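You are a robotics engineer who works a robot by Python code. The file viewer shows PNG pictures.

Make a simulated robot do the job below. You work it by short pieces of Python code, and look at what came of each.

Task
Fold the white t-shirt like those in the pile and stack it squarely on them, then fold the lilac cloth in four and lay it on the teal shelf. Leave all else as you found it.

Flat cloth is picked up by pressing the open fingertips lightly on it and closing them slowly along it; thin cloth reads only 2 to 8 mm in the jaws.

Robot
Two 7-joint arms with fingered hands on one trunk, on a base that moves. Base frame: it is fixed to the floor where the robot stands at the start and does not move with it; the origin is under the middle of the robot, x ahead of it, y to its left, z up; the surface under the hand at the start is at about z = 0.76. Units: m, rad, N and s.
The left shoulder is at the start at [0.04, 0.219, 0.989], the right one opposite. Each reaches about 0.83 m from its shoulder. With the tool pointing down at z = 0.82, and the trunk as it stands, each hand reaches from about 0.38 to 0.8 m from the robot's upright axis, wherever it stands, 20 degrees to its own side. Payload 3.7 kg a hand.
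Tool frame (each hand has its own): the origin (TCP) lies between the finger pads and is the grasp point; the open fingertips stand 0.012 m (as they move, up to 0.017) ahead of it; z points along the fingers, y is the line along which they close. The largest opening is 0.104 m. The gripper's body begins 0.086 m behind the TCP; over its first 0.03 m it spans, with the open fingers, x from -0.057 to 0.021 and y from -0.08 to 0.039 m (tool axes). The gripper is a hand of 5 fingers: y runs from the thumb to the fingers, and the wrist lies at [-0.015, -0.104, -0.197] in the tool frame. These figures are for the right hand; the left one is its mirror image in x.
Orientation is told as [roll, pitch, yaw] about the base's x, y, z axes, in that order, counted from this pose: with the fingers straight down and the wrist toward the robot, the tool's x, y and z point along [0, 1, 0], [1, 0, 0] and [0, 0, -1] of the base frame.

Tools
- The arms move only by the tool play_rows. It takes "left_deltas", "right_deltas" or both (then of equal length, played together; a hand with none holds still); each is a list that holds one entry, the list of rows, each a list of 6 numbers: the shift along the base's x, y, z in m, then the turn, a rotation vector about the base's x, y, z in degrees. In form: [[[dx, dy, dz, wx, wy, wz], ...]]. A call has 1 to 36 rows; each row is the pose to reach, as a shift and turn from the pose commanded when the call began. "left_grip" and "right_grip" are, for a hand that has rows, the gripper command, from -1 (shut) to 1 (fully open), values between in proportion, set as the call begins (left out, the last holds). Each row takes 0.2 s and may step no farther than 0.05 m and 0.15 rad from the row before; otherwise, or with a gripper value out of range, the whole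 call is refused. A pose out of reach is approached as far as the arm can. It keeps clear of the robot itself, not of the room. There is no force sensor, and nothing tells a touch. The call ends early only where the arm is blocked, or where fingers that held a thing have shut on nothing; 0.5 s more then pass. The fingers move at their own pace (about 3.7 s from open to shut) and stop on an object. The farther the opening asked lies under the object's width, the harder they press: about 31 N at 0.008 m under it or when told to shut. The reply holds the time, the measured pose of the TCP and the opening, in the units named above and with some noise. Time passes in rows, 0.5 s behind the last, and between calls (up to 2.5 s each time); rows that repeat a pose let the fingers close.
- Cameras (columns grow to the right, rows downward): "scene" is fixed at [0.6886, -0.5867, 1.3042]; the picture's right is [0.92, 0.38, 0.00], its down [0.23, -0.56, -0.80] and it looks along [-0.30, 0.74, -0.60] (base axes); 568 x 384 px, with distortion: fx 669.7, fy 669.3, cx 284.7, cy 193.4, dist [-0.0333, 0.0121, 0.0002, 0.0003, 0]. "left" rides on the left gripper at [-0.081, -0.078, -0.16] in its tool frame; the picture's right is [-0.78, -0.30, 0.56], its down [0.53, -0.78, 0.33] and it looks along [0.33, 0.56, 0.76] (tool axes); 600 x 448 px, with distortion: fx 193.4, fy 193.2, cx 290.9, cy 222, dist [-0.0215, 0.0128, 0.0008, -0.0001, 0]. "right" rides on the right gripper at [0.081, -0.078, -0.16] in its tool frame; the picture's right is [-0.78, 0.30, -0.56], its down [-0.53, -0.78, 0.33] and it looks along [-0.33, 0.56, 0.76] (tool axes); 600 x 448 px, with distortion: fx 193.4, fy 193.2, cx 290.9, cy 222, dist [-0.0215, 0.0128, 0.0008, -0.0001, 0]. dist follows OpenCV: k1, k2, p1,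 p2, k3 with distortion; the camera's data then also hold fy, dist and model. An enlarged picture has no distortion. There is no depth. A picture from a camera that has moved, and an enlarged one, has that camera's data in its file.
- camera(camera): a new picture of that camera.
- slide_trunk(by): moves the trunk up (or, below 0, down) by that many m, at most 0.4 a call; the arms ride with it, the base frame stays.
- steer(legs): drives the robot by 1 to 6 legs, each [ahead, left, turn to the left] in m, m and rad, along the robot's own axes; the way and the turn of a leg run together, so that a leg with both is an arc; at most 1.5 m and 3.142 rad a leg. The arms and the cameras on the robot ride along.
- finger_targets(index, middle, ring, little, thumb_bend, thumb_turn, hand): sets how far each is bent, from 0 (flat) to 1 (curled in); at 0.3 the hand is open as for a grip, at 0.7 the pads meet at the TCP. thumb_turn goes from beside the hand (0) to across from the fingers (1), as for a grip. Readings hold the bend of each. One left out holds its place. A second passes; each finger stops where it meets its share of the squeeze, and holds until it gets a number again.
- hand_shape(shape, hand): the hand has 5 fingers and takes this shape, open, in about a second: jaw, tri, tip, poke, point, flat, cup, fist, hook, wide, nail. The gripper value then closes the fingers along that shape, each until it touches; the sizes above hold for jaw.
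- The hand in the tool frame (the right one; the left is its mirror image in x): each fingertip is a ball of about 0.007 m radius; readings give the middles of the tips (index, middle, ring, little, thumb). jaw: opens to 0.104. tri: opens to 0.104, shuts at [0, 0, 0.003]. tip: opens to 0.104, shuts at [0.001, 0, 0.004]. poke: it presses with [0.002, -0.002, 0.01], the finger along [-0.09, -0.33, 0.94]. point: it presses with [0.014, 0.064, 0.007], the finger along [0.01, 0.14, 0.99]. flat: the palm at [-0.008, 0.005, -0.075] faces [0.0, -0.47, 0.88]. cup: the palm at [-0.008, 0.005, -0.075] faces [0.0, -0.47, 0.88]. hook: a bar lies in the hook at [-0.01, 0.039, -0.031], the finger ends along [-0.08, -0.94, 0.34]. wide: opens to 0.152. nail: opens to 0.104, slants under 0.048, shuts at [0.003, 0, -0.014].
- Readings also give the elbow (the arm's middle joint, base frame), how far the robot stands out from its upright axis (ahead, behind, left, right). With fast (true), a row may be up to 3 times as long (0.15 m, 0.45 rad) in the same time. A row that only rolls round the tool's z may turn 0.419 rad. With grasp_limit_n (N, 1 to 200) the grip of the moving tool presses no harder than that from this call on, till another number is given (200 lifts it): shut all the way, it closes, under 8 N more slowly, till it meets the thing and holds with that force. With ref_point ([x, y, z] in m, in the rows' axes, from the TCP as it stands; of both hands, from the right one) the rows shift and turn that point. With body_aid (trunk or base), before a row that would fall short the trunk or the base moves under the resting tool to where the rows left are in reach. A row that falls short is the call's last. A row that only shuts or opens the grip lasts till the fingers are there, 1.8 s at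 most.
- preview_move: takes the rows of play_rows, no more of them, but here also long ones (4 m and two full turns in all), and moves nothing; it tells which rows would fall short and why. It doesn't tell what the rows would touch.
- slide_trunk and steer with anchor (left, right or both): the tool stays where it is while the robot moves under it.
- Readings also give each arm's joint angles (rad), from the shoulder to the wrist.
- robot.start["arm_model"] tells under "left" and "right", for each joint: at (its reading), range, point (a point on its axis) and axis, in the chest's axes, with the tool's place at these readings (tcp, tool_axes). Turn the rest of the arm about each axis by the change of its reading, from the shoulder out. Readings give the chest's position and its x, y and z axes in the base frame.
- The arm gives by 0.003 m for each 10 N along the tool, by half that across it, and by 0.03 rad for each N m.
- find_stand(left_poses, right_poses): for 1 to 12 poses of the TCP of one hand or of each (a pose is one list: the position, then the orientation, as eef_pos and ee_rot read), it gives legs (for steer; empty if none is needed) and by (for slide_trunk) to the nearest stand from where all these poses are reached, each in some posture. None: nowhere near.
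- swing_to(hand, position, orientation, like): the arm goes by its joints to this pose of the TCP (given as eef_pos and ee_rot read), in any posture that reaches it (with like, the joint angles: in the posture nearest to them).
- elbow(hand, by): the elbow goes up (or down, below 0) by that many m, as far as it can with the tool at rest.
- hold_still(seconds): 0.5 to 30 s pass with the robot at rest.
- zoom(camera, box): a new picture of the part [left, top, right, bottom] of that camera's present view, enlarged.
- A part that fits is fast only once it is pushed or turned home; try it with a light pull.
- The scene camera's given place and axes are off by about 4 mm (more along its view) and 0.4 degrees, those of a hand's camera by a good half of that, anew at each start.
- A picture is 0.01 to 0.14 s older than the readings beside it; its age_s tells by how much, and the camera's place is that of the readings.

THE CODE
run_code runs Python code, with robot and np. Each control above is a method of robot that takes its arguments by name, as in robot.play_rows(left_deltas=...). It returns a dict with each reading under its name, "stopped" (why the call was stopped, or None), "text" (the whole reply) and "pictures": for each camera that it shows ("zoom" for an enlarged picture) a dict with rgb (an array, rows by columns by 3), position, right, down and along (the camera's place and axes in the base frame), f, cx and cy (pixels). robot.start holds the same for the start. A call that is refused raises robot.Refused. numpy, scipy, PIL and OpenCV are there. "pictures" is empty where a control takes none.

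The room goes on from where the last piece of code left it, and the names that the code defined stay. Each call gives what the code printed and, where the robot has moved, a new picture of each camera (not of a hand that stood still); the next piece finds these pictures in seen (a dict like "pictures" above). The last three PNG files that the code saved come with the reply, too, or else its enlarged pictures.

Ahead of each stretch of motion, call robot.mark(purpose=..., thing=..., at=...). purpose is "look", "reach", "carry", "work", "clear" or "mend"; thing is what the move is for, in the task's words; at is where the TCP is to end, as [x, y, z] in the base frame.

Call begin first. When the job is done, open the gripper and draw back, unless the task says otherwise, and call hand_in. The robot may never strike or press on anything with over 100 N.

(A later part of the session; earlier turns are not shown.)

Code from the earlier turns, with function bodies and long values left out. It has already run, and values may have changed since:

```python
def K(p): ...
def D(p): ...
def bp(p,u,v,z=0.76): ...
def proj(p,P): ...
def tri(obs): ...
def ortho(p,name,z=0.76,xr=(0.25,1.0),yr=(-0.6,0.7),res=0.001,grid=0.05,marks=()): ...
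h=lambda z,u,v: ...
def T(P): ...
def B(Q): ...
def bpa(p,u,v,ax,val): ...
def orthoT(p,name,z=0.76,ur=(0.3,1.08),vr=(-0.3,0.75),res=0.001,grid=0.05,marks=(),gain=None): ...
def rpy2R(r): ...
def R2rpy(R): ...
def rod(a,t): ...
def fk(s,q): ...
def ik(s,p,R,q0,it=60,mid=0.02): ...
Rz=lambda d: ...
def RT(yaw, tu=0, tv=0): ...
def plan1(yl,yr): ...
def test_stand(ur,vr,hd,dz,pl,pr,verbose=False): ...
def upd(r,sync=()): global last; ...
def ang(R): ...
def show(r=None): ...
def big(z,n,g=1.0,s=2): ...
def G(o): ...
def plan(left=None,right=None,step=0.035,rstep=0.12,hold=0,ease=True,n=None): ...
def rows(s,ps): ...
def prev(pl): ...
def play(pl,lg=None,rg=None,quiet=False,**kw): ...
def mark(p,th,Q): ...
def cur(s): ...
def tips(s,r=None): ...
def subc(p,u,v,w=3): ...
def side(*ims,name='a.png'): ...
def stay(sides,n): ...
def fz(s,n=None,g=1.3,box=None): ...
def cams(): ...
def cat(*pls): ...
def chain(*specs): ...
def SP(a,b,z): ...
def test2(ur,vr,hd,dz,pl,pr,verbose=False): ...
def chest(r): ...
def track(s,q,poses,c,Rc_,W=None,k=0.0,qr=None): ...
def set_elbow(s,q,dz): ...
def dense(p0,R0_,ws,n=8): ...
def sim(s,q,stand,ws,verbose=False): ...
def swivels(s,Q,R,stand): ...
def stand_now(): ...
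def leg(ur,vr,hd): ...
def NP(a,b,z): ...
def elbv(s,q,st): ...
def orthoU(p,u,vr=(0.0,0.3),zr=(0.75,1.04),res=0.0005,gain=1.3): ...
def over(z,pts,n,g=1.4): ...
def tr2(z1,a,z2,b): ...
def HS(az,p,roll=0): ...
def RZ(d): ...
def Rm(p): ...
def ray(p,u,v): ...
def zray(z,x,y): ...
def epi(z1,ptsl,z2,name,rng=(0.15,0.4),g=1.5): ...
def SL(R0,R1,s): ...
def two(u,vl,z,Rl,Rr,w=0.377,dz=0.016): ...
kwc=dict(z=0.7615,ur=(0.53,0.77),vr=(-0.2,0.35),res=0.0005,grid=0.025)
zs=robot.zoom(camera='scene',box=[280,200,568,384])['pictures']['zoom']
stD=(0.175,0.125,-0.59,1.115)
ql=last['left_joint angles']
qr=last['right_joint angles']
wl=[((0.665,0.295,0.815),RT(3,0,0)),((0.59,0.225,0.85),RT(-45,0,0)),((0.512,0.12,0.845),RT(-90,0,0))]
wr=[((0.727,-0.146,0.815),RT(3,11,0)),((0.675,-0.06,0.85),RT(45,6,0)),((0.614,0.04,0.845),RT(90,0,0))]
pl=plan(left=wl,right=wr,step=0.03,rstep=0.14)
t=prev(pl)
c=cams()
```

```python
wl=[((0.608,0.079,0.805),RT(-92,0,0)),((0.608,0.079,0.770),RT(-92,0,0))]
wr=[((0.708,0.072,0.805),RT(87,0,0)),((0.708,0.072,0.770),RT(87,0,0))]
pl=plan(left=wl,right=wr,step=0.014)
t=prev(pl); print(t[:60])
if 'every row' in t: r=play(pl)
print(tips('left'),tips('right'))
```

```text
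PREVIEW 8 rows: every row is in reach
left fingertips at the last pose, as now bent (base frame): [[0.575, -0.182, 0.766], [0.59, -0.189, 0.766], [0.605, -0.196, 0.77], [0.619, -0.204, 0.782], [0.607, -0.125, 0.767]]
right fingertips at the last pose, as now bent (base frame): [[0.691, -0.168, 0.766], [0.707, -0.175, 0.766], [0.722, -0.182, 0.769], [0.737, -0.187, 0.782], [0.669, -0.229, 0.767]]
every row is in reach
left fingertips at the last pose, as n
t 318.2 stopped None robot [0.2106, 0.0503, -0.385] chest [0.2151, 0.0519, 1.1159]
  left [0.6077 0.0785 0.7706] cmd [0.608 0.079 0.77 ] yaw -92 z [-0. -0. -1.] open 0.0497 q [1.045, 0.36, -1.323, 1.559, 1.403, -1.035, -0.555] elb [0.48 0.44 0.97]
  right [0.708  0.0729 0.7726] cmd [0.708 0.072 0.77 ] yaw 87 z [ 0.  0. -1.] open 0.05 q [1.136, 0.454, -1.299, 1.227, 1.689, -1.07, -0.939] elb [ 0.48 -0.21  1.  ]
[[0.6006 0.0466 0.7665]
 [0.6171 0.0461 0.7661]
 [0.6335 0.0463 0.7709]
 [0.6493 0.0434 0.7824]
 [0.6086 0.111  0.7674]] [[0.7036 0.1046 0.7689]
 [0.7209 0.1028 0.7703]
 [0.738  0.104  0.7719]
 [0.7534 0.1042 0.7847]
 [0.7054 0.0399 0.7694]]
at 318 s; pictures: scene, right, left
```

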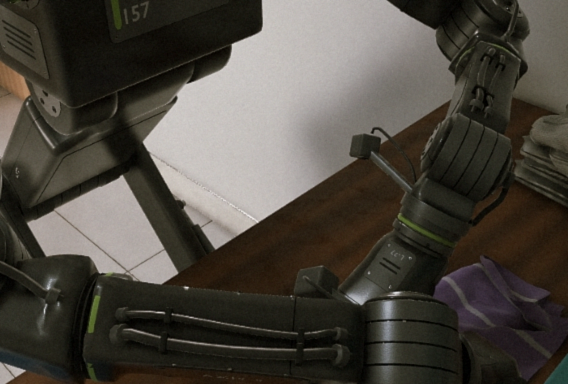

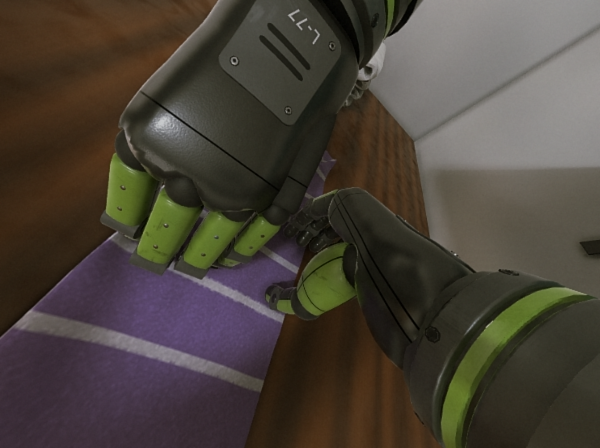

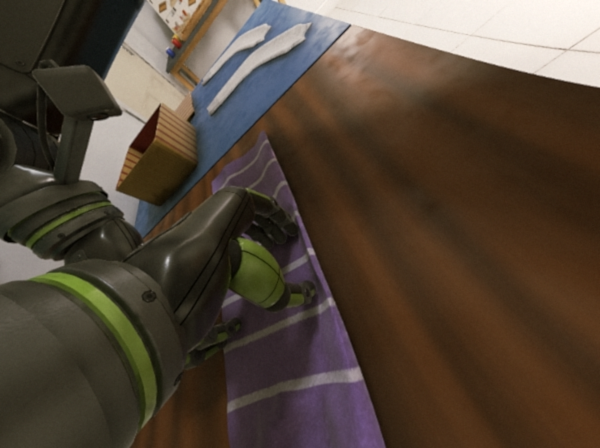

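```python
r=play(plan(left=[((0.608,0.079,0.7675),None)],right=[((0.708,0.072,0.7698),None)],n=2),quiet=True)
mark('work','lilac cloth',(0.708,0.072,0.77))
r=play(stay(('left','right'),11),lg=-1,rg=-1)
print(tips('left'),tips('right'))
zl=robot.zoom(camera='left',box=[210,190,370,330])['pictures']['zoom']
zr=robot.zoom(camera='right',box=[150,190,340,330])['pictures']['zoom']
big(zl,'l.png',1.9);big(zr,'r.png',1.9)
```

```text
t 323.9 stopped None robot [0.2107, 0.0503, -0.385] chest [0.2149, 0.0522, 1.1158]
  left [0.6091 0.0791 0.7703] cmd [0.608  0.079  0.7675] yaw -92 z [ 0. -0. -1.] open 0.0 q [1.045, 0.358, -1.323, 1.553, 1.403, -1.035, -0.56] elb [0.48 0.44 0.97]
  right [0.7084 0.0732 0.7735] cmd [0.708  0.072  0.7698] yaw 87 z [ 0.  0. -1.] open 0.0 q [1.138, 0.454, -1.299, 1.225, 1.689, -1.07, -0.937] elb [ 0.49 -0.21  1.  ]
[[0.6031 0.0808 0.7673]
 [0.6195 0.0791 0.7662]
 [0.6362 0.0783 0.7701]
 [0.652  0.0752 0.7823]
 [0.6096 0.0935 0.7689]] [[0.7031 0.0774 0.7684]
 [0.7172 0.0775 0.7697]
 [0.7361 0.0721 0.7738]
 [0.7509 0.0731 0.7847]
 [0.7081 0.0639 0.7696]]
at 324 s; pictures: scene, right, left, l.png, r.png
```

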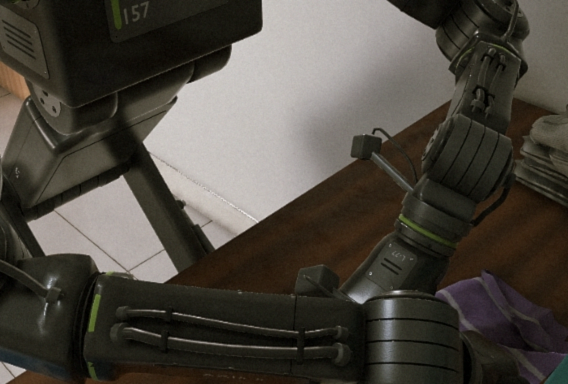

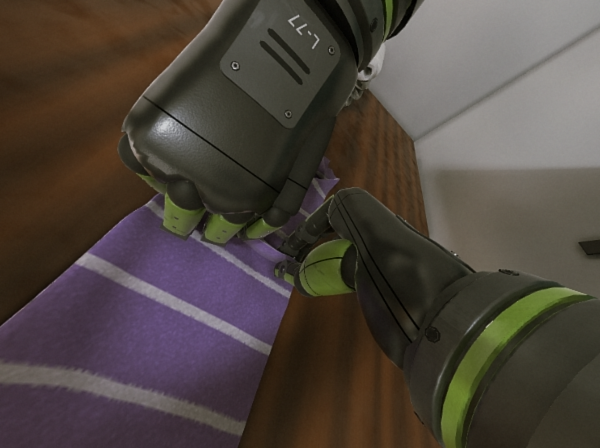

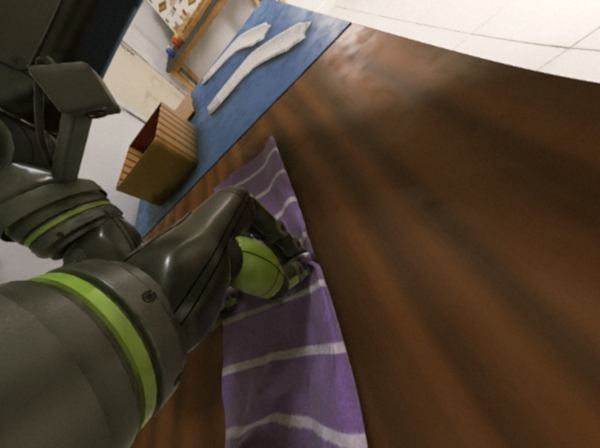

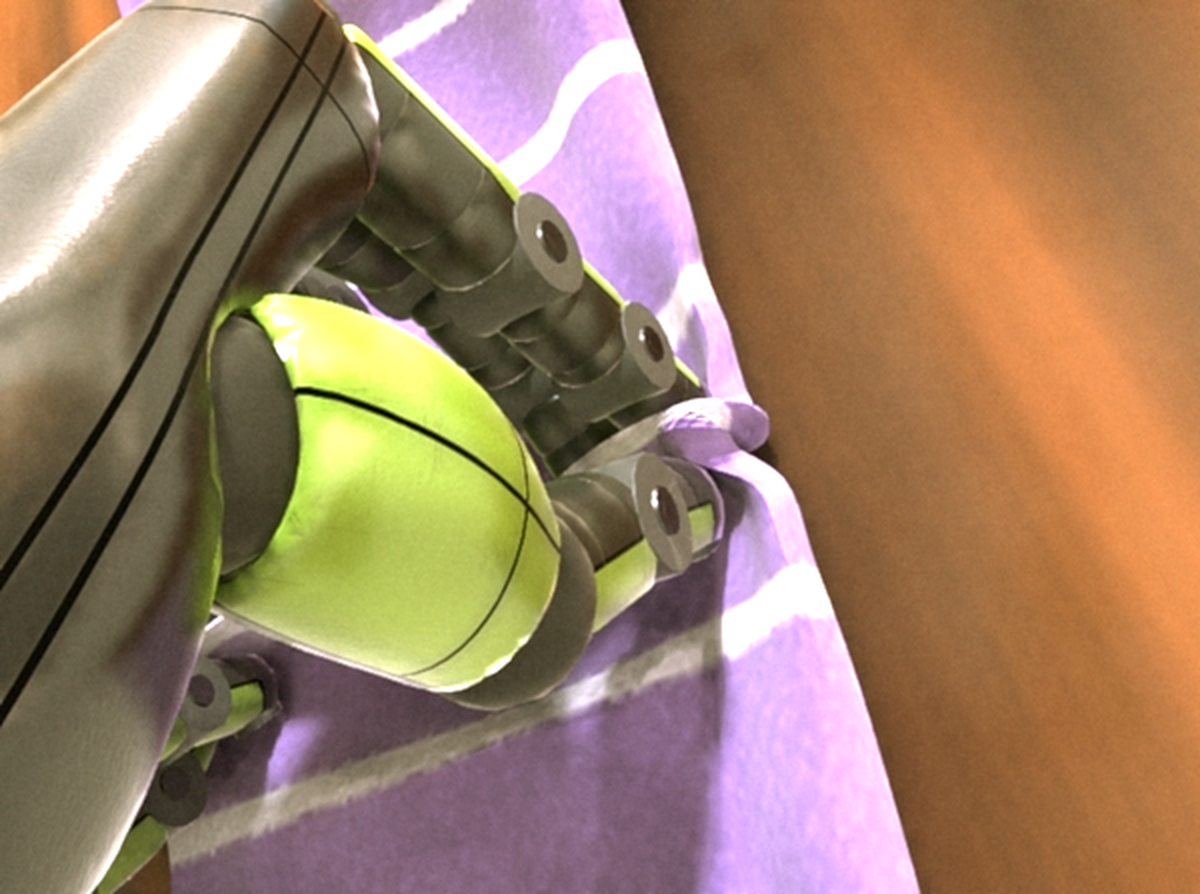

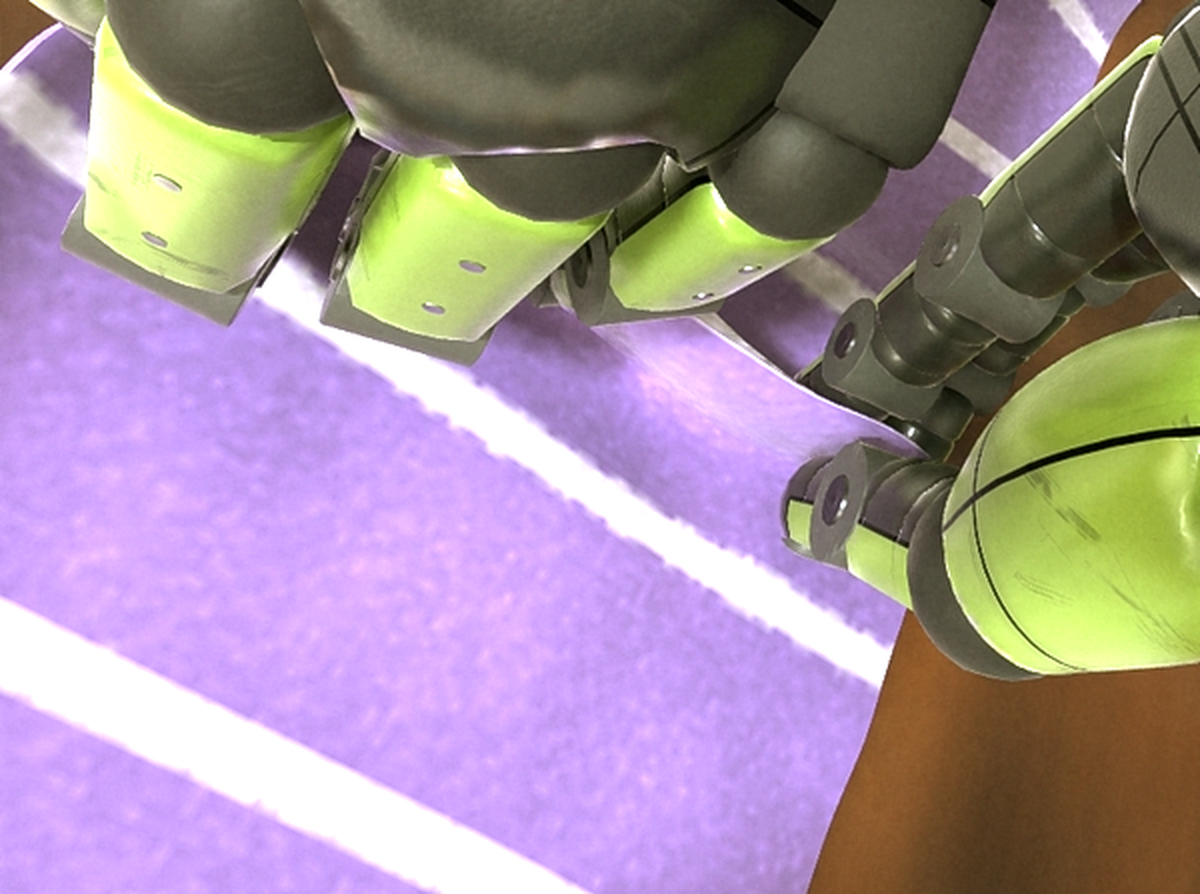

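```python
mark('work','lilac cloth',(0.708,0.075,0.86))
r=play(plan(left=[((0.608,0.080,0.858),RT(-92,2,0))],right=[((0.708,0.073,0.86),RT(87,2,0))],step=0.016))
```

```text
t 325.8 stopped None robot [0.2107, 0.0503, -0.385] chest [0.216, 0.0517, 1.1157]
  left [0.6083 0.0799 0.8584] cmd [0.608 0.08  0.858] yaw -92 z [ 0.03  0.   -1.  ] open 0.0 q [1.192, 0.386, -1.269, 1.689, 1.454, -1.147, -0.421] elb [0.5  0.45 1.01]
  right [0.708  0.0734 0.8597] cmd [0.708 0.073 0.86 ] yaw 87 z [ 0.04  0.   -1.  ] open 0.0 q [1.279, 0.513, -1.283, 1.375, 1.709, -1.148, -0.792] elb [ 0.49 -0.23  1.04]
at 326 s; pictures: scene, right, left
```

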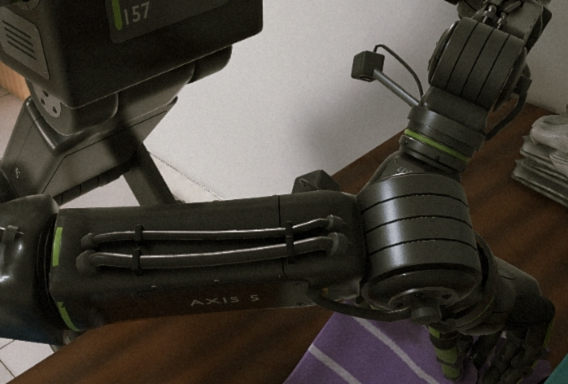

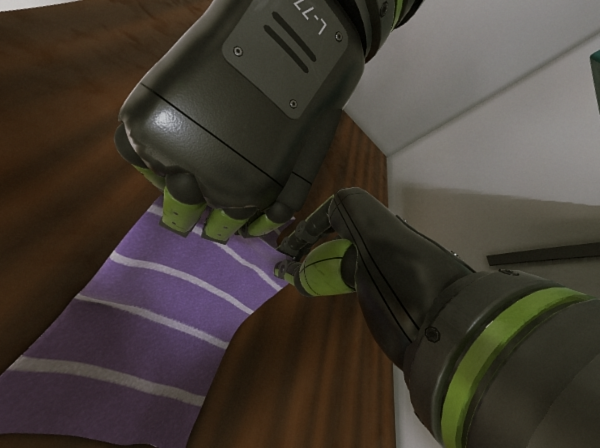

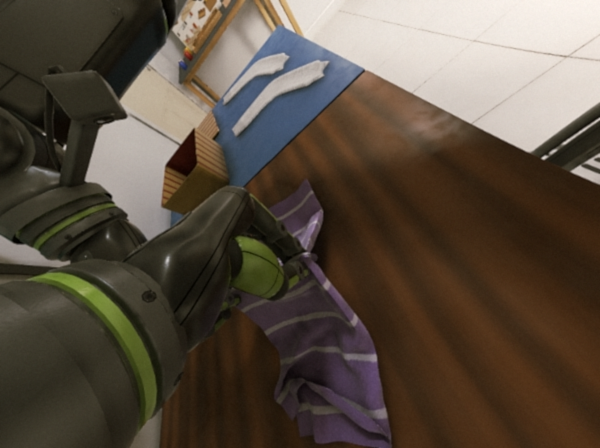

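```python
pl=plan(left=[((0.608,0.080,1.003),RT(-92,4,0))],right=[((0.708,0.073,1.005),RT(87,4,0))],step=0.02)
t=prev(pl); print(t[:60])
mark('work','lilac cloth',(0.708,0.073,1.005))
if 'every row' in t: r=play(pl)
```

```text
PREVIEW 9 rows: every row is in reach
left fingertips at the last pose, as now bent (base frame): [[0.589, -0.151, 1.0], [0.603, -0.159, 1.0], [0.618, -0.166, 1.004], [0.631, -0.174, 1.018], [0.599, -0.142, 1.001]]
right fingertips at the last pose, as now bent (base frame): [[0.681, -0.192, 1.0], [0.694, -0.198, 1.002], [0.709, -0.211, 1.007], [0.723, -0.215, 1.02], [0.68, -0.207, 1.001]]
every row is in reach
left fingertips at the last pose, as n
t 328.0 stopped None robot [0.2107, 0.0503, -0.385] chest [0.2161, 0.0517, 1.1164]
  left [0.6086 0.0804 1.0029] cmd [0.608 0.08  1.003] yaw -92 z [ 0.07 -0.   -1.  ] open 0.0 q [1.436, 0.347, -1.115, 1.698, 1.614, -1.354, -0.305] elb [0.52 0.44 1.08]
  right [0.7082 0.0728 1.0049] cmd [0.708 0.073 1.005] yaw 87 z [ 0.07 -0.   -1.  ] open 0.0 q [1.515, 0.501, -1.187, 1.388, 1.794, -1.353, -0.665] elb [ 0.5  -0.23  1.11]
at 328 s; pictures: scene, right, left
```

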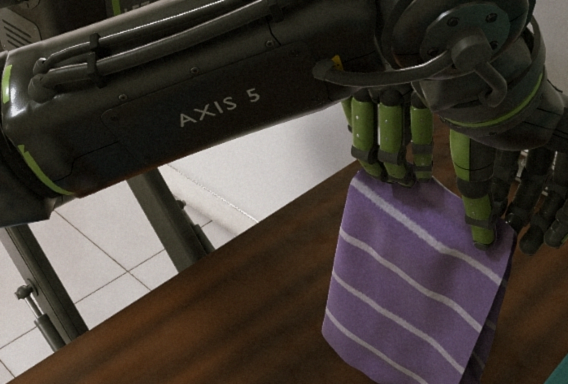

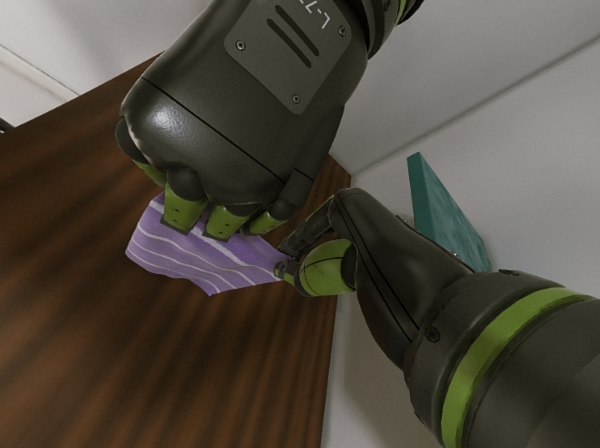

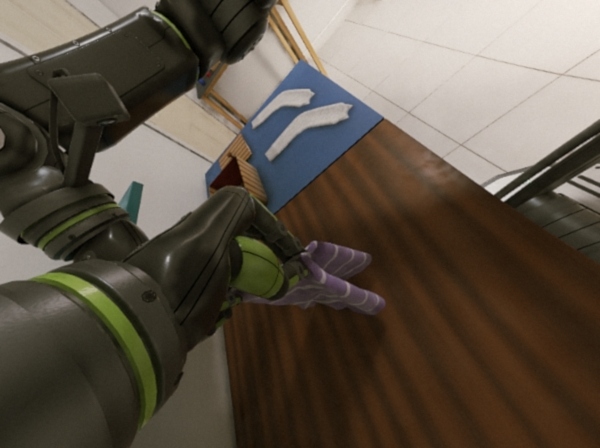

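```python
zl=robot.zoom(camera='left',box=[220,215,410,345])['pictures']['zoom']
zr=robot.zoom(camera='right',box=[110,180,310,320])['pictures']['zoom']
zs=robot.zoom(camera='scene',box=[280,150,568,384])['pictures']['zoom']
big(zl,'l.png',1.9);big(zr,'r.png',1.7);big(zs,'s.png',1.8)
```

```text
at 330 s; pictures: l.png, r.png, s.png
```

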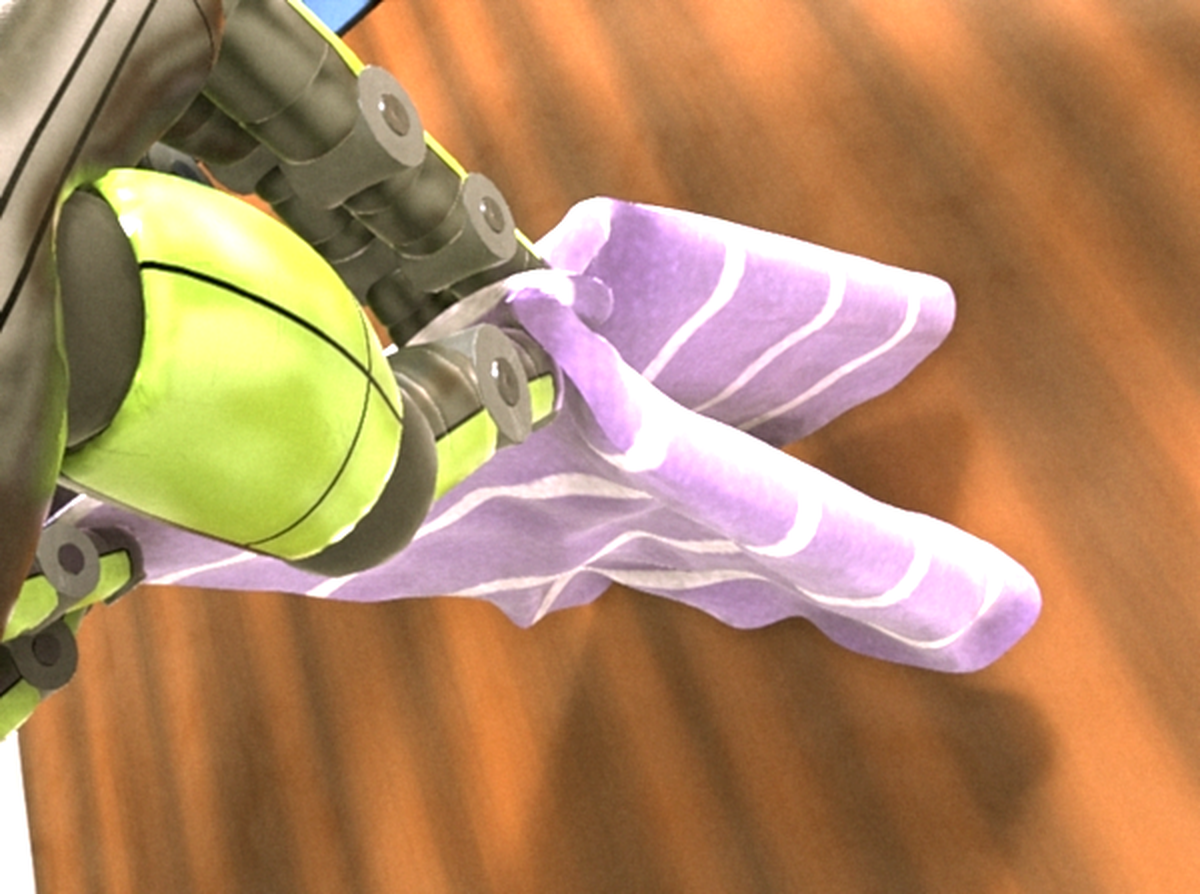

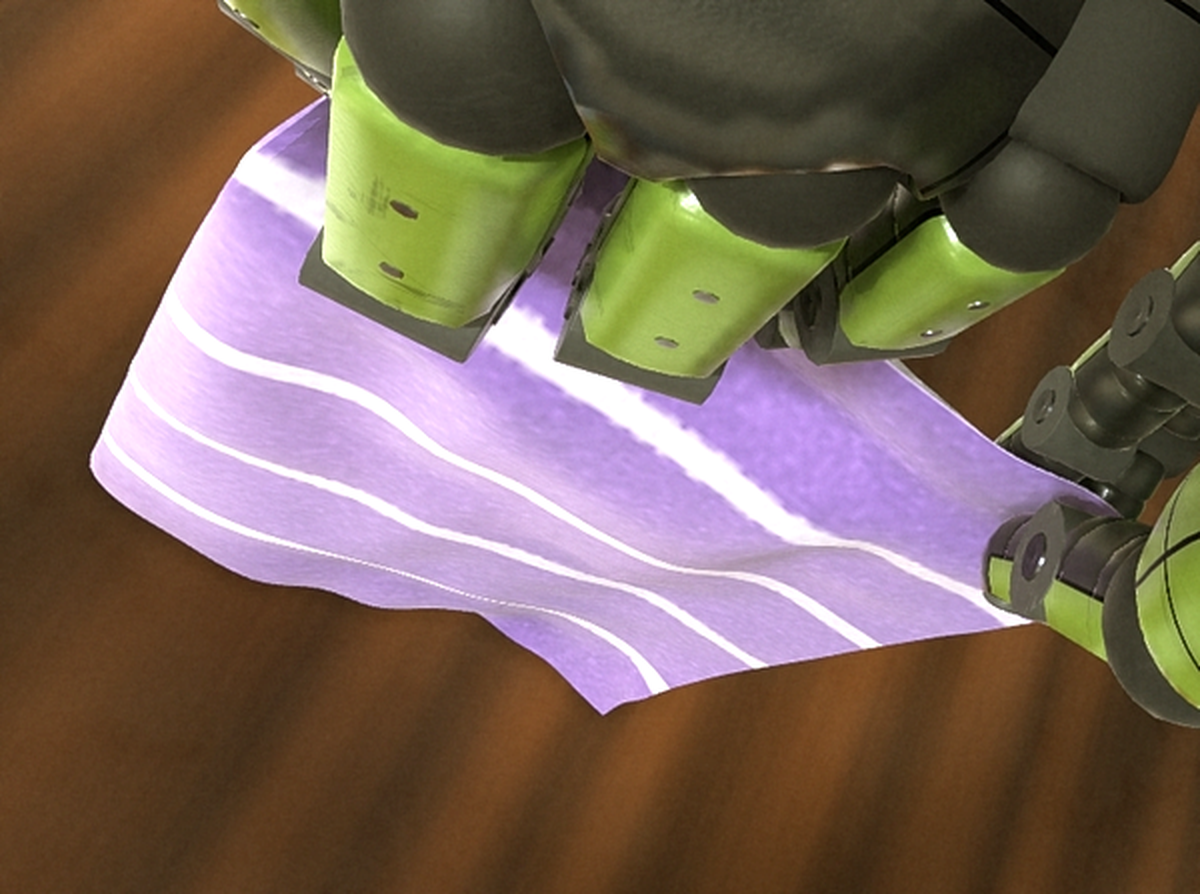

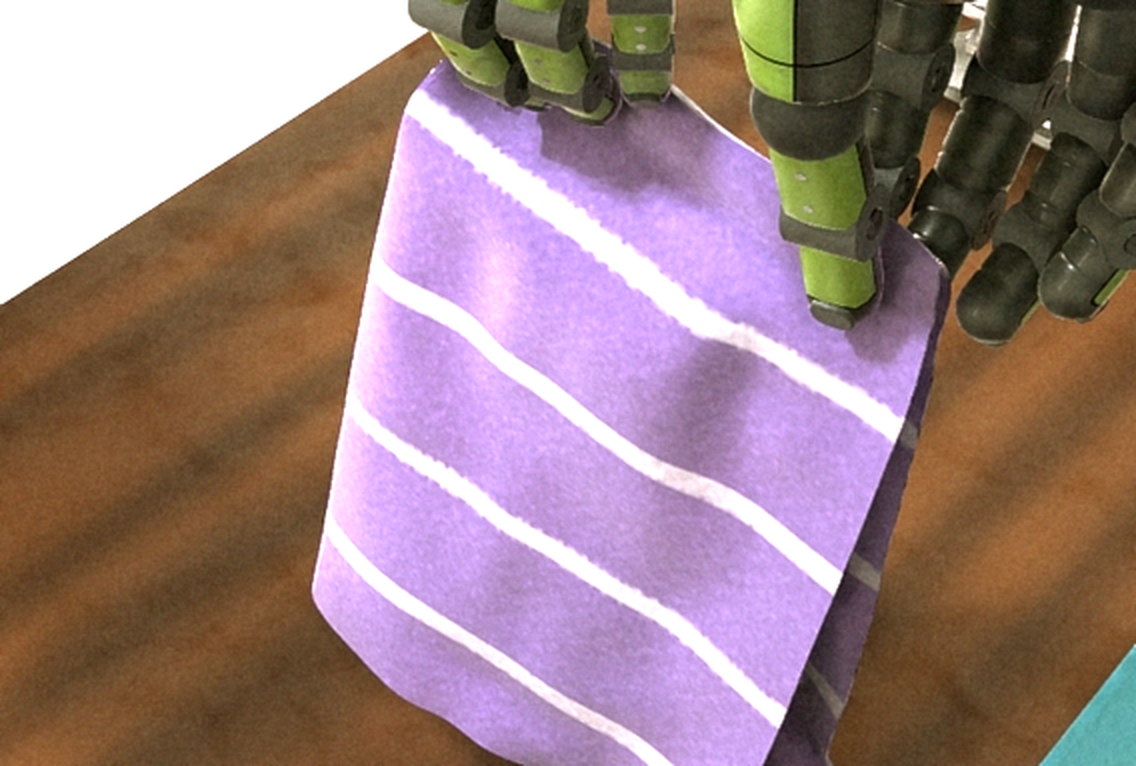

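```python
def pair(u,v,z,tu=0,tv=0): return ((u,v,z-0.002),RT(-90,tu,tv)),((u+0.101,v+0.002,z),RT(90,tu,tv))
W=[pair(0.618,0.115,0.992,4),pair(0.622,0.105,0.972,4,2),pair(0.624,0.04,0.945,3,5),pair(0.625,-0.03,0.895,2,8),pair(0.625,-0.085,0.835,1,10),pair(0.625,-0.108,0.80,0,10)]
wl=[w[0] for w in W]; wr=[w[1] for w in W]
print(sim('left',last['left_joint angles'],stD,wl,verbose=True)[1]); print(sim('right',last['right_joint angles'],stD,wr,verbose=True)[1])
pl=plan(left=wl,right=wr,step=0.015)
t=prev(pl); print(t[:60])
```

```text
[ 1.39  0.46 -1.1   1.72  1.62 -1.35 -0.36] [0.51 0.47 1.07] [0.62 0.22 1.19] 0.0
   [ 1.38  0.42 -1.14  1.69  1.58 -1.34 -0.36] [0.51 0.45 1.07] [0.62 0.2  1.17] 0.0
   [ 1.39  0.21 -1.23  1.53  1.5  -1.32 -0.31] [0.53 0.39 1.07] [0.63 0.13 1.15] 0.0
   [ 1.36 -0.02 -1.32  1.28  1.42 -1.26 -0.33] [0.53 0.32 1.06] [0.63 0.05 1.1 ] 0.0
   [ 1.3  -0.24 -1.39  0.97  1.38 -1.18 -0.42] [0.51 0.25 1.04] [ 0.64 -0.02  1.05] 0.0
   [ 1.25 -0.35 -1.4   0.76  1.39 -1.13 -0.52] [0.49 0.21 1.03] [ 0.64 -0.04  1.01] 0.0
l: err 0.000 mg 0.05(j2) elb vmax 0.47 zmin 1.03
   [ 1.52  0.33 -1.21  1.21  1.78 -1.34 -0.75] [ 0.52 -0.18  1.11] [0.72 0.01 1.19] 0.0
   [ 1.46  0.37 -1.2   1.22  1.79 -1.31 -0.8 ] [ 0.51 -0.19  1.09] [ 0.72 -0.    1.17] 0.0
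   [ 1.37  0.52 -1.16  1.25  1.85 -1.32 -0.94] [ 0.49 -0.24  1.07] [ 0.73 -0.08  1.13] 0.0
   [ 1.25  0.63 -1.11  1.18  1.93 -1.34 -1.16] [ 0.47 -0.27  1.04] [ 0.73 -0.16  1.08] 0.0
   [ 1.15  0.67 -1.09  1.03  1.98 -1.37 -1.4 ] [ 0.45 -0.28  1.02] [ 0.74 -0.22  1.01] 0.0
   [ 1.11  0.64 -1.09  0.89  1.99 -1.4  -1.52] [ 0.45 -0.27  1.01] [ 0.74 -0.24  0.98] 0.0
r: err 0.000 mg 0.61(j6) elb vmax -0.18 zmin 1.01
PREVIEW 25 rows: every row is in reach
left fingertips at the last pose, as now bent (base frame): [[0.533, -0.332, 0.795], [0.548, -0.338, 0.794], [0.564, -0.345, 0.797], [0.577, -0.355, 0.81], [0.544, -0.322, 0.798]]
right fingertips at the last pose, as now bent (base frame): [[0.63, -0.364, 0.796], [0.643, -0.369, 0.797], [0.659, -0.382, 0.8], [0.673, -0.388, 0.812], [0.63, -0.379, 0.795]]
every row is in reach
left fingertips at the last pose, as n
at 330 s; pictures: scene
```

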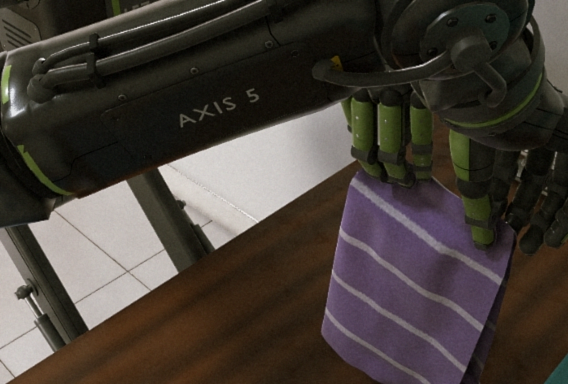

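```python
W=[pair(0.616,0.135,0.994,4),pair(0.62,0.128,0.972,4,2),pair(0.622,0.063,0.945,3,5),pair(0.622,-0.007,0.895,2,8),pair(0.622,-0.062,0.835,1,10),pair(0.622,-0.085,0.80,0,10)]
wl=[w[0] for w in W]; wr=[w[1] for w in W]
pl=plan(left=wl,right=wr,step=0.015)
t=prev(pl); print(t[:60])
mark('work','lilac cloth',(0.723,-0.083,0.80))
if 'every row' in t: r=play(pl)
c=cams()
kwd=dict(z=0.765,ur=(0.55,0.8),vr=(-0.17,0.22),res=0.0004,grid=0.025)
a=orthoT(c['left'],'o1.png',gain=1.6,**kwd)
b=orthoT(c['right'],'o2.png',gain=1.6,**kwd)
```

```text
PREVIEW 26 rows: every row is in reach
left fingertips at the last pose, as now bent (base frame): [[0.539, -0.31, 0.795], [0.554, -0.316, 0.794], [0.57, -0.323, 0.797], [0.583, -0.333, 0.81], [0.55, -0.299, 0.798]]
right fingertips at the last pose, as now bent (base frame): [[0.635, -0.341, 0.796], [0.649, -0.347, 0.797], [0.665, -0.359, 0.8], [0.679, -0.365, 0.812], [0.636, -0.356, 0.795]]
every row is in reach
left fingertips at the last pose, as n
t 335.3 stopped None robot [0.2107, 0.0503, -0.385] chest [0.2152, 0.0497, 1.1159]
  left [ 0.6223 -0.0855  0.7972] cmd [ 0.622 -0.085  0.798] yaw -90 z [ 0.    0.17 -0.98] open 0.0 q [1.302, -0.25, -1.531, 0.942, 1.484, -1.065, -0.426] elb [0.51 0.25 1.04]
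  right [ 0.7226 -0.0833  0.7995] cmd [ 0.723 -0.083  0.8  ] yaw 90 z [-0.    0.17 -0.99] open 0.0 q [1.096, 0.686, -1.117, 1.028, 1.998, -1.325, -1.435] elb [ 0.45 -0.28  1.01]
at 335 s; pictures: scene, right, left, o1.png, o2.png
```

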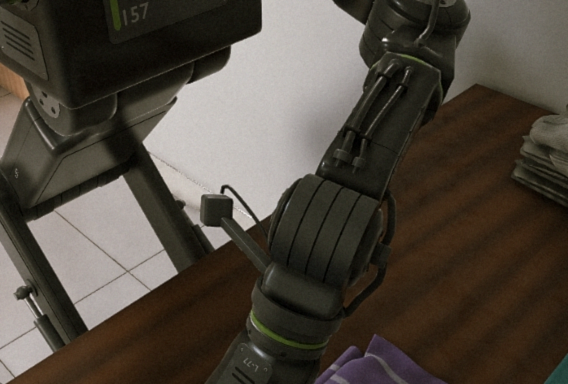

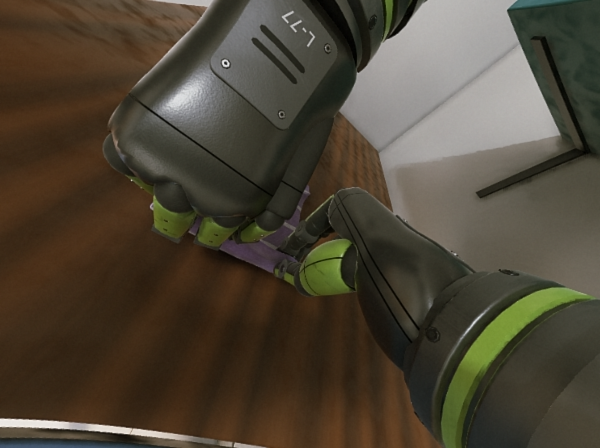

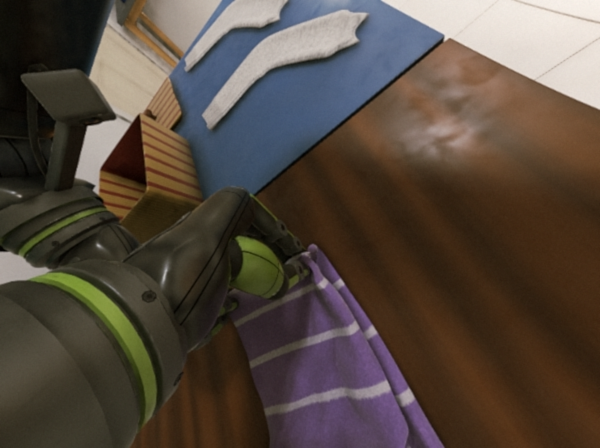

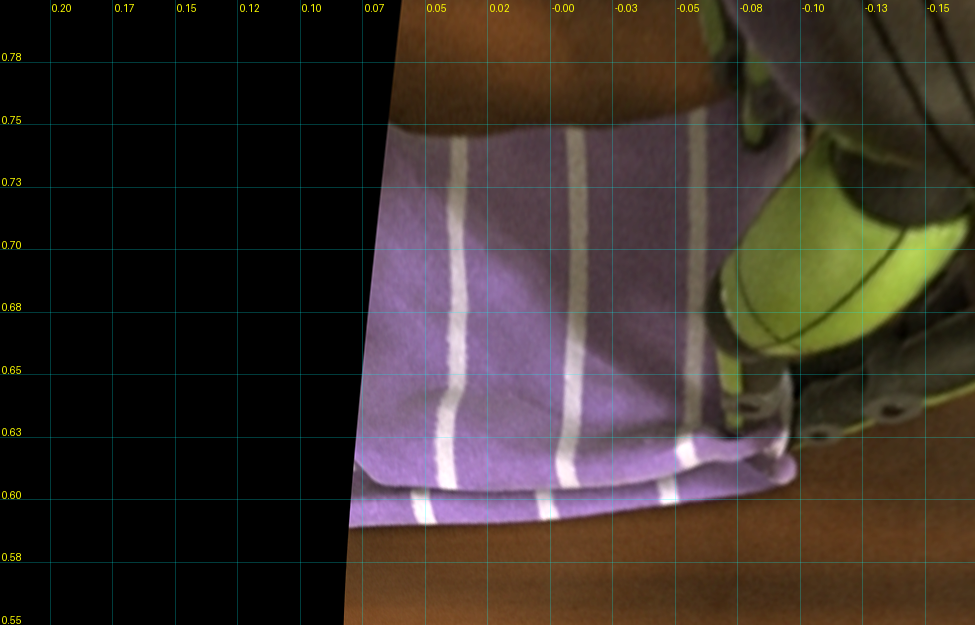

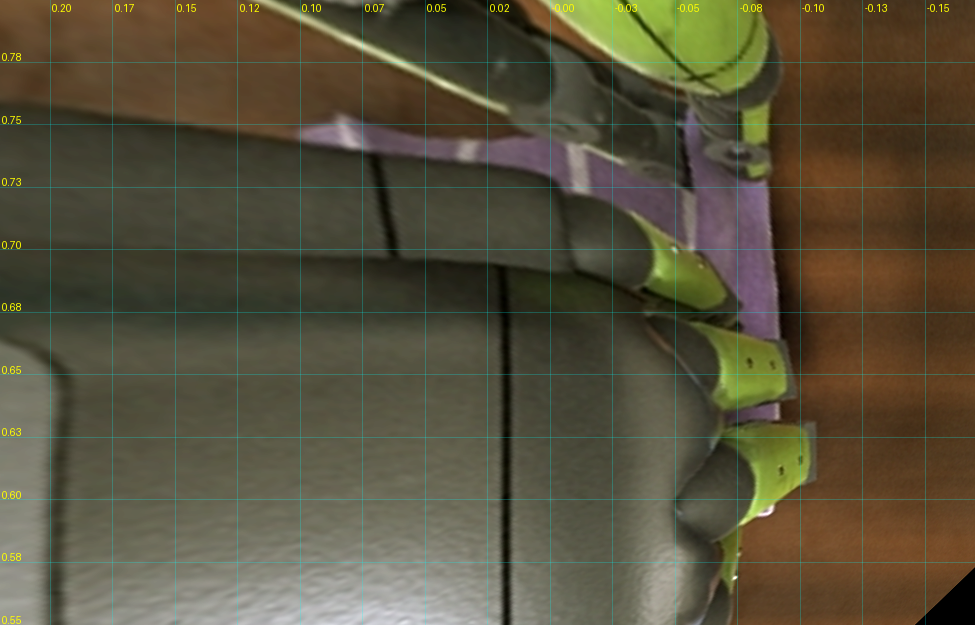

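```python
W=[pair(0.622,-0.097,0.784,0,10)]
r=play(plan(left=[W[0][0]],right=[W[0][1]],n=3),quiet=True)
mark('clear','lilac cloth',(0.60,-0.075,0.86))
W=[pair(0.622,-0.102,0.787,0,10)]
r=play(plan(left=[W[0][0]],right=[W[0][1]],n=5),lg=G(0.032),rg=G(0.032),quiet=True)
wl=[((0.62,-0.105,0.825),RT(-90,0,8)),((0.60,0.0,0.865),RT(-55,2,0)),((0.595,0.085,0.86),RT(-20,3,-3))]
wr=[((0.723,-0.103,0.827),RT(90,0,8)),((0.685,-0.115,0.865),RT(60,2,6)),((0.595,-0.08,0.86),RT(20,3,3))]
print(sim('left',last['left_joint angles'],stD,wl,verbose=True)[1]); print(sim('right',last['right_joint angles'],stD,wr,verbose=True)[1])
pl=plan(left=wl,right=wr,step=0.025,rstep=0.13)
t=prev(pl); print(t[:200])
def camsep(pl):
    out=[]
    for (a,Ra),(b,Rb) in zip(pl['left'],pl['right']):
        ca=B(np.array(a))+Ra@np.array([-0.081,-0.078,-0.16]); cb=B(np.array(b))+Rb@np.array([0.081,-0.078,-0.16])
        out.append(np.linalg.norm(ca-cb))
    return np.round(out,3)
print(camsep(pl))
```

```text
[ 1.33 -0.28 -1.48  0.9   1.51 -1.08 -0.44] [0.51 0.23 1.05] [ 0.64 -0.03  1.03] 0.0
   [ 1.39  0.21 -1.55  1.77  0.95 -1.07  0.71] [0.53 0.39 1.06] [0.55 0.09 1.06] 0.0
   [ 1.3   0.37 -1.54  2.07  0.63 -1.45  1.38] [0.51 0.44 1.04] [0.49 0.14 1.05] 0.0
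l: err 0.000 mg 0.08(j2) elb vmax 0.44 zmin 1.03
   [ 1.16  0.68 -1.11  0.99  1.98 -1.39 -1.42] [ 0.45 -0.28  1.02] [ 0.74 -0.23  1.01] 0.0
   [ 1.11  1.03 -1.14  1.6   1.8  -0.99 -0.67] [ 0.37 -0.36  1.04] [ 0.64 -0.23  1.05] 0.0
   [ 1.03  1.19 -1.23  2.28  0.84 -1.03  0.84] [ 0.33 -0.38  1.05] [ 0.49 -0.14  1.05] 0.0
r: err 0.000 mg 0.23(j4) elb vmax -0.28 zmin 1.01
PREVIEW 13 rows: every row is in reach
left fingertips at the last pose, as now bent (base frame): [[0.597, -0.165, 0.858], [0.608, -0.152, 0.857], [0.62, -0.14, 0.861], [0.63, -0.129, 0.872], [0.566, -0.129, 0.856]]
right fingertips at the last pose, as now bent (base frame): [[0.545, -0.293, 0.858], [0.544, -0.31, 0.857], [0.544, -0.327, 0.861], [0.544, -0.342, 0.873], [0.498, -0.297, 0.855]]
every row is in reach
left fingertips at the last pose, as now bent (base frame): [[0.597, -0.165, 0.858], [0.608, -0.152, 0.857], [0.62, -0.14, 0.861], [0.63, -0.129, 0.872], [0.566, -0.129, 0.856]]

[0.214 0.215 0.207 0.204 0.206 0.207 0.203 0.187 0.167 0.144 0.12  0.1
 0.094]
at 339 s; pictures: scene, right, left
```

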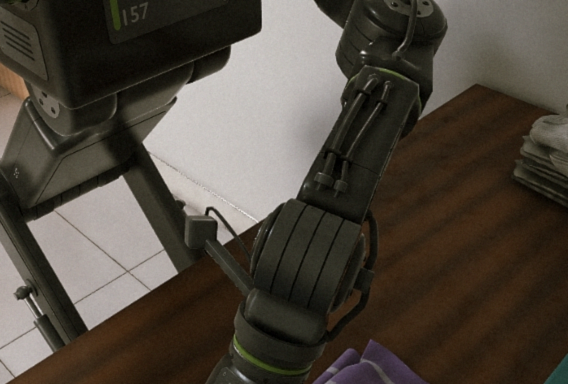

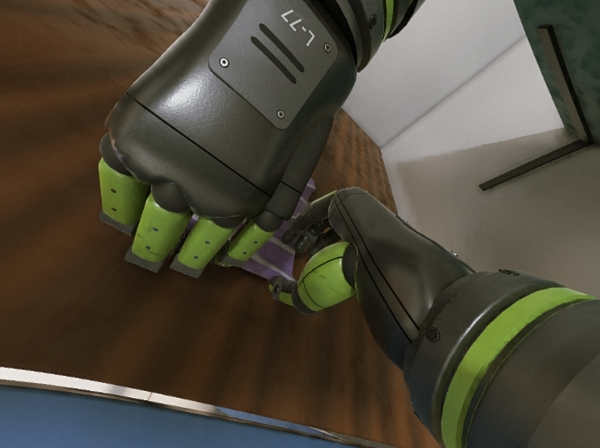

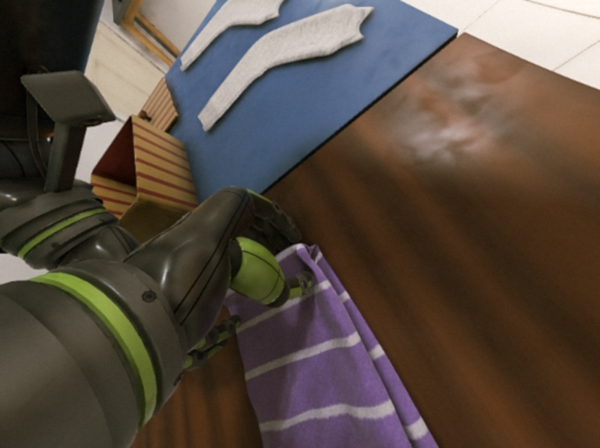

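```python
t=prev(pl); print(t[:300] if isinstance(t,str) else t)
r=play(pl,lg=G(0.05),rg=G(0.05))
show()
print(kwd)
c=cams()
print(c.keys())
```

```text
PREVIEW 13 rows: every row is in reach
left fingertips at the last pose, as now bent (base frame): [[0.597, -0.165, 0.858], [0.608, -0.152, 0.857], [0.62, -0.14, 0.861], [0.63, -0.129, 0.872], [0.566, -0.129, 0.856]]
right fingertips at the last pose, as now bent (base frame): [[0.545, -0.293, 0.858], [0.544, -0.31, 0.857], [0.544, -0.327, 0.861], [0.544, -0.342, 0.873], [0.498, -0.297, 0.855]]
every row is in reach
left fingertips at the last pose, as now bent (base frame): [[0.597, -0.165, 0.858], [0.608, -0.152, 0.857], [0.62, -0.14, 0.861], [0.63, -0.129, 0.872], [0.566, -0.129, 0.856]]
right fingertips at the last pose, as now bent (base frame): [[0.545, -0.293, 0.858], [0.544, -0.31,
t 342.3 stopped None robot [0.2107, 0.0503, -0.385] chest [0.2145, 0.0513, 1.1155]
  left [0.5947 0.0863 0.8605] cmd [0.595 0.085 0.86 ] yaw -20 z [ 0.05 -0.05 -1.  ] open 0.05 q [1.316, 0.358, -1.552, 2.079, 0.632, -1.454, 1.403] elb [0.51 0.44 1.04]
  right [ 0.5946 -0.0795  0.8603] cmd [ 0.595 -0.08   0.86 ] yaw 20 z [ 0.05  0.05 -1.  ] open 0.049 q [1.011, 1.222, -1.204, 2.307, 0.836, -1.03, 0.845] elb [ 0.33 -0.38  1.06]
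t 342.3 stopped None robot [0.2107, 0.0503, -0.385] chest [0.2145, 0.0513, 1.1155]
  left [0.5947 0.0863 0.8605] cmd [0.595 0.085 0.86 ] yaw -20 z [ 0.05 -0.05 -1.  ] open 0.05 q [1.316, 0.358, -1.552, 2.079, 0.632, -1.454, 1.403] elb [0.51 0.44 1.04]
  right [ 0.5946 -0.0795  0.8603] cmd [ 0.595 -0.08   0.86 ] yaw 20 z [ 0.05  0.05 -1.  ] open 0.049 q [1.011, 1.222, -1.204, 2.307, 0.836, -1.03, 0.845] elb [ 0.33 -0.38  1.06]
{'z': 0.765, 'ur': (0.55, 0.8), 'vr': (-0.17, 0.22), 'res': 0.0004, 'grid': 0.025}
dict_keys(['scene', 'left', 'right'])
at 342 s; pictures: scene, right, left
```

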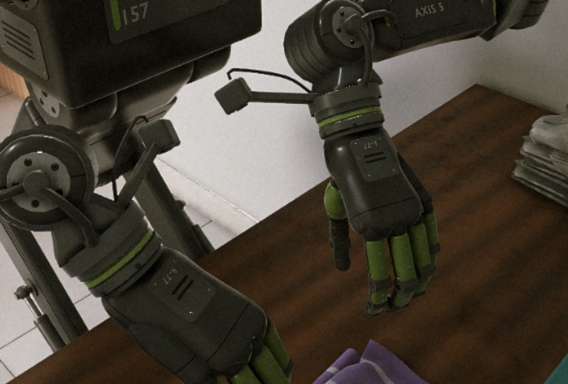

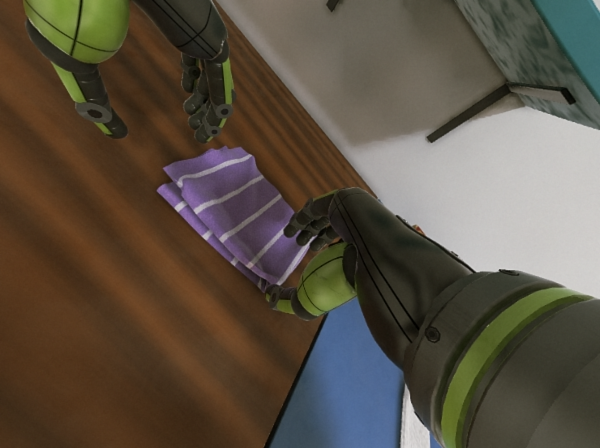

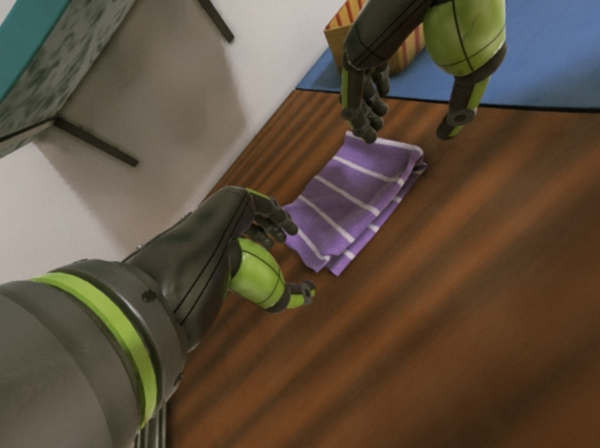

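```python
zl=robot.zoom(camera='left',box=[260,110,450,290])['pictures']['zoom']
zr=robot.zoom(camera='right',box=[140,130,330,310])['pictures']['zoom']
k=dict(kwd); k['z']=0.772
orthoT(zl,'ol.png',**k); orthoT(zr,'or.png',**k)
```

```text
at 342 s; pictures: ol.png, or.png
```

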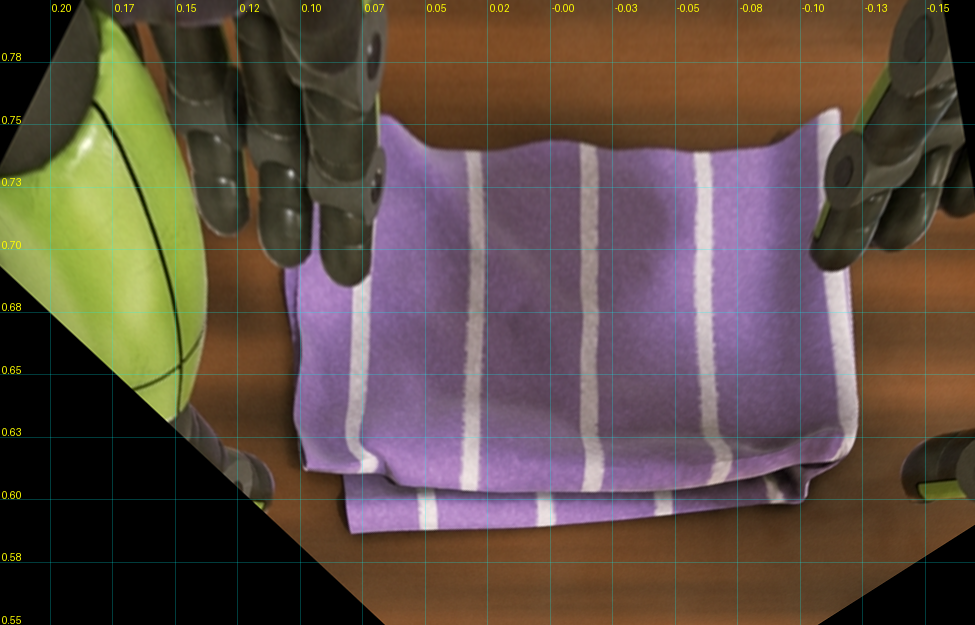

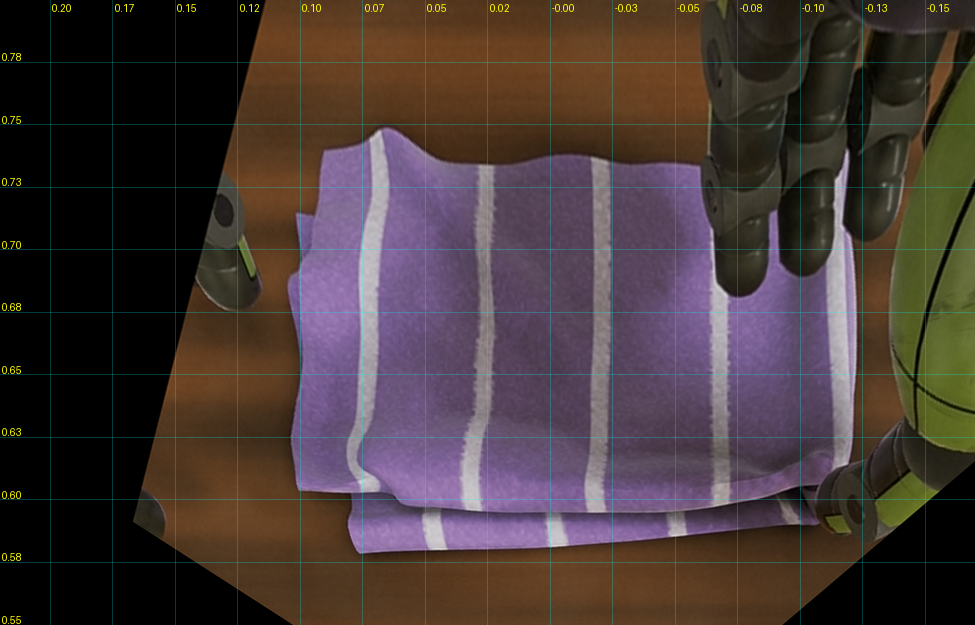

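```python
big(zl,'a.png',1.2); big(zr,'b.png',1.2)
def o2p(p,x,y,z=0.772,k=kwd):
    Q=np.array([k['ur'][1]-y*k['res'],k['vr'][1]-x*k['res'],z]); uv=proj(p,B(Q[None]))[0]; return (p,uv[0],uv[1])
pts={'lowcornerL':((351,532),(360,552)),'low s2':((428,529),(436,549)),'low s3':((545,526),(557,546)),'low s4':((664,515),(678,536)),
'topcornerL':((305,468),(299,489)),'top s2':((469,489),(472,510)),'top s3':((594,491),(595,512)),'top s4':((718,478),(720,504)),'far s2':((474,152),(486,165)),'far s3':((589,144),(601,158))}
for n,(a,b) in pts.items():
    P,e=tri([o2p(zl,*a),o2p(zr,*b)]); print(n,np.round(T(P),4),np.round(e,4))
print(tips('left')); print(tips('right'))
```

```text
lowcornerL [0.5856 0.0799 0.7659] [0.0038 0.0038]
low s2 [0.5868 0.0485 0.766 ] [0.0038 0.0038]
low s3 [ 0.5907 -0.0003  0.7593] [0.0039 0.0039]
low s4 [ 0.5969 -0.0517  0.7551] [0.0041 0.0041]
topcornerL [0.6025 0.0948 0.7841] [0.0036 0.0036]
top s2 [0.6004 0.0321 0.7716] [0.0038 0.0038]
top s3 [ 0.5994 -0.0175  0.772 ] [0.0038 0.0038]
top s4 [ 0.6048 -0.068   0.7695] [0.0048 0.0048]
far s2 [0.7502 0.0296 0.7587] [0.0019 0.0019]
far s3 [ 0.7549 -0.019   0.7572] [0.0021 0.0021]
[[0.6224 0.0695 0.859 ]
 [0.6288 0.0861 0.8582]
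 [0.6344 0.1015 0.8608]
 [0.6408 0.1158 0.8734]
 [0.5633 0.0969 0.8562]]
[[ 0.6233 -0.0635  0.8592]
 [ 0.6285 -0.0789  0.8589]
 [ 0.635  -0.0952  0.8619]
 [ 0.6409 -0.1089  0.8735]
 [ 0.5637 -0.0908  0.8548]]
at 342 s; pictures: a.png, b.png
```

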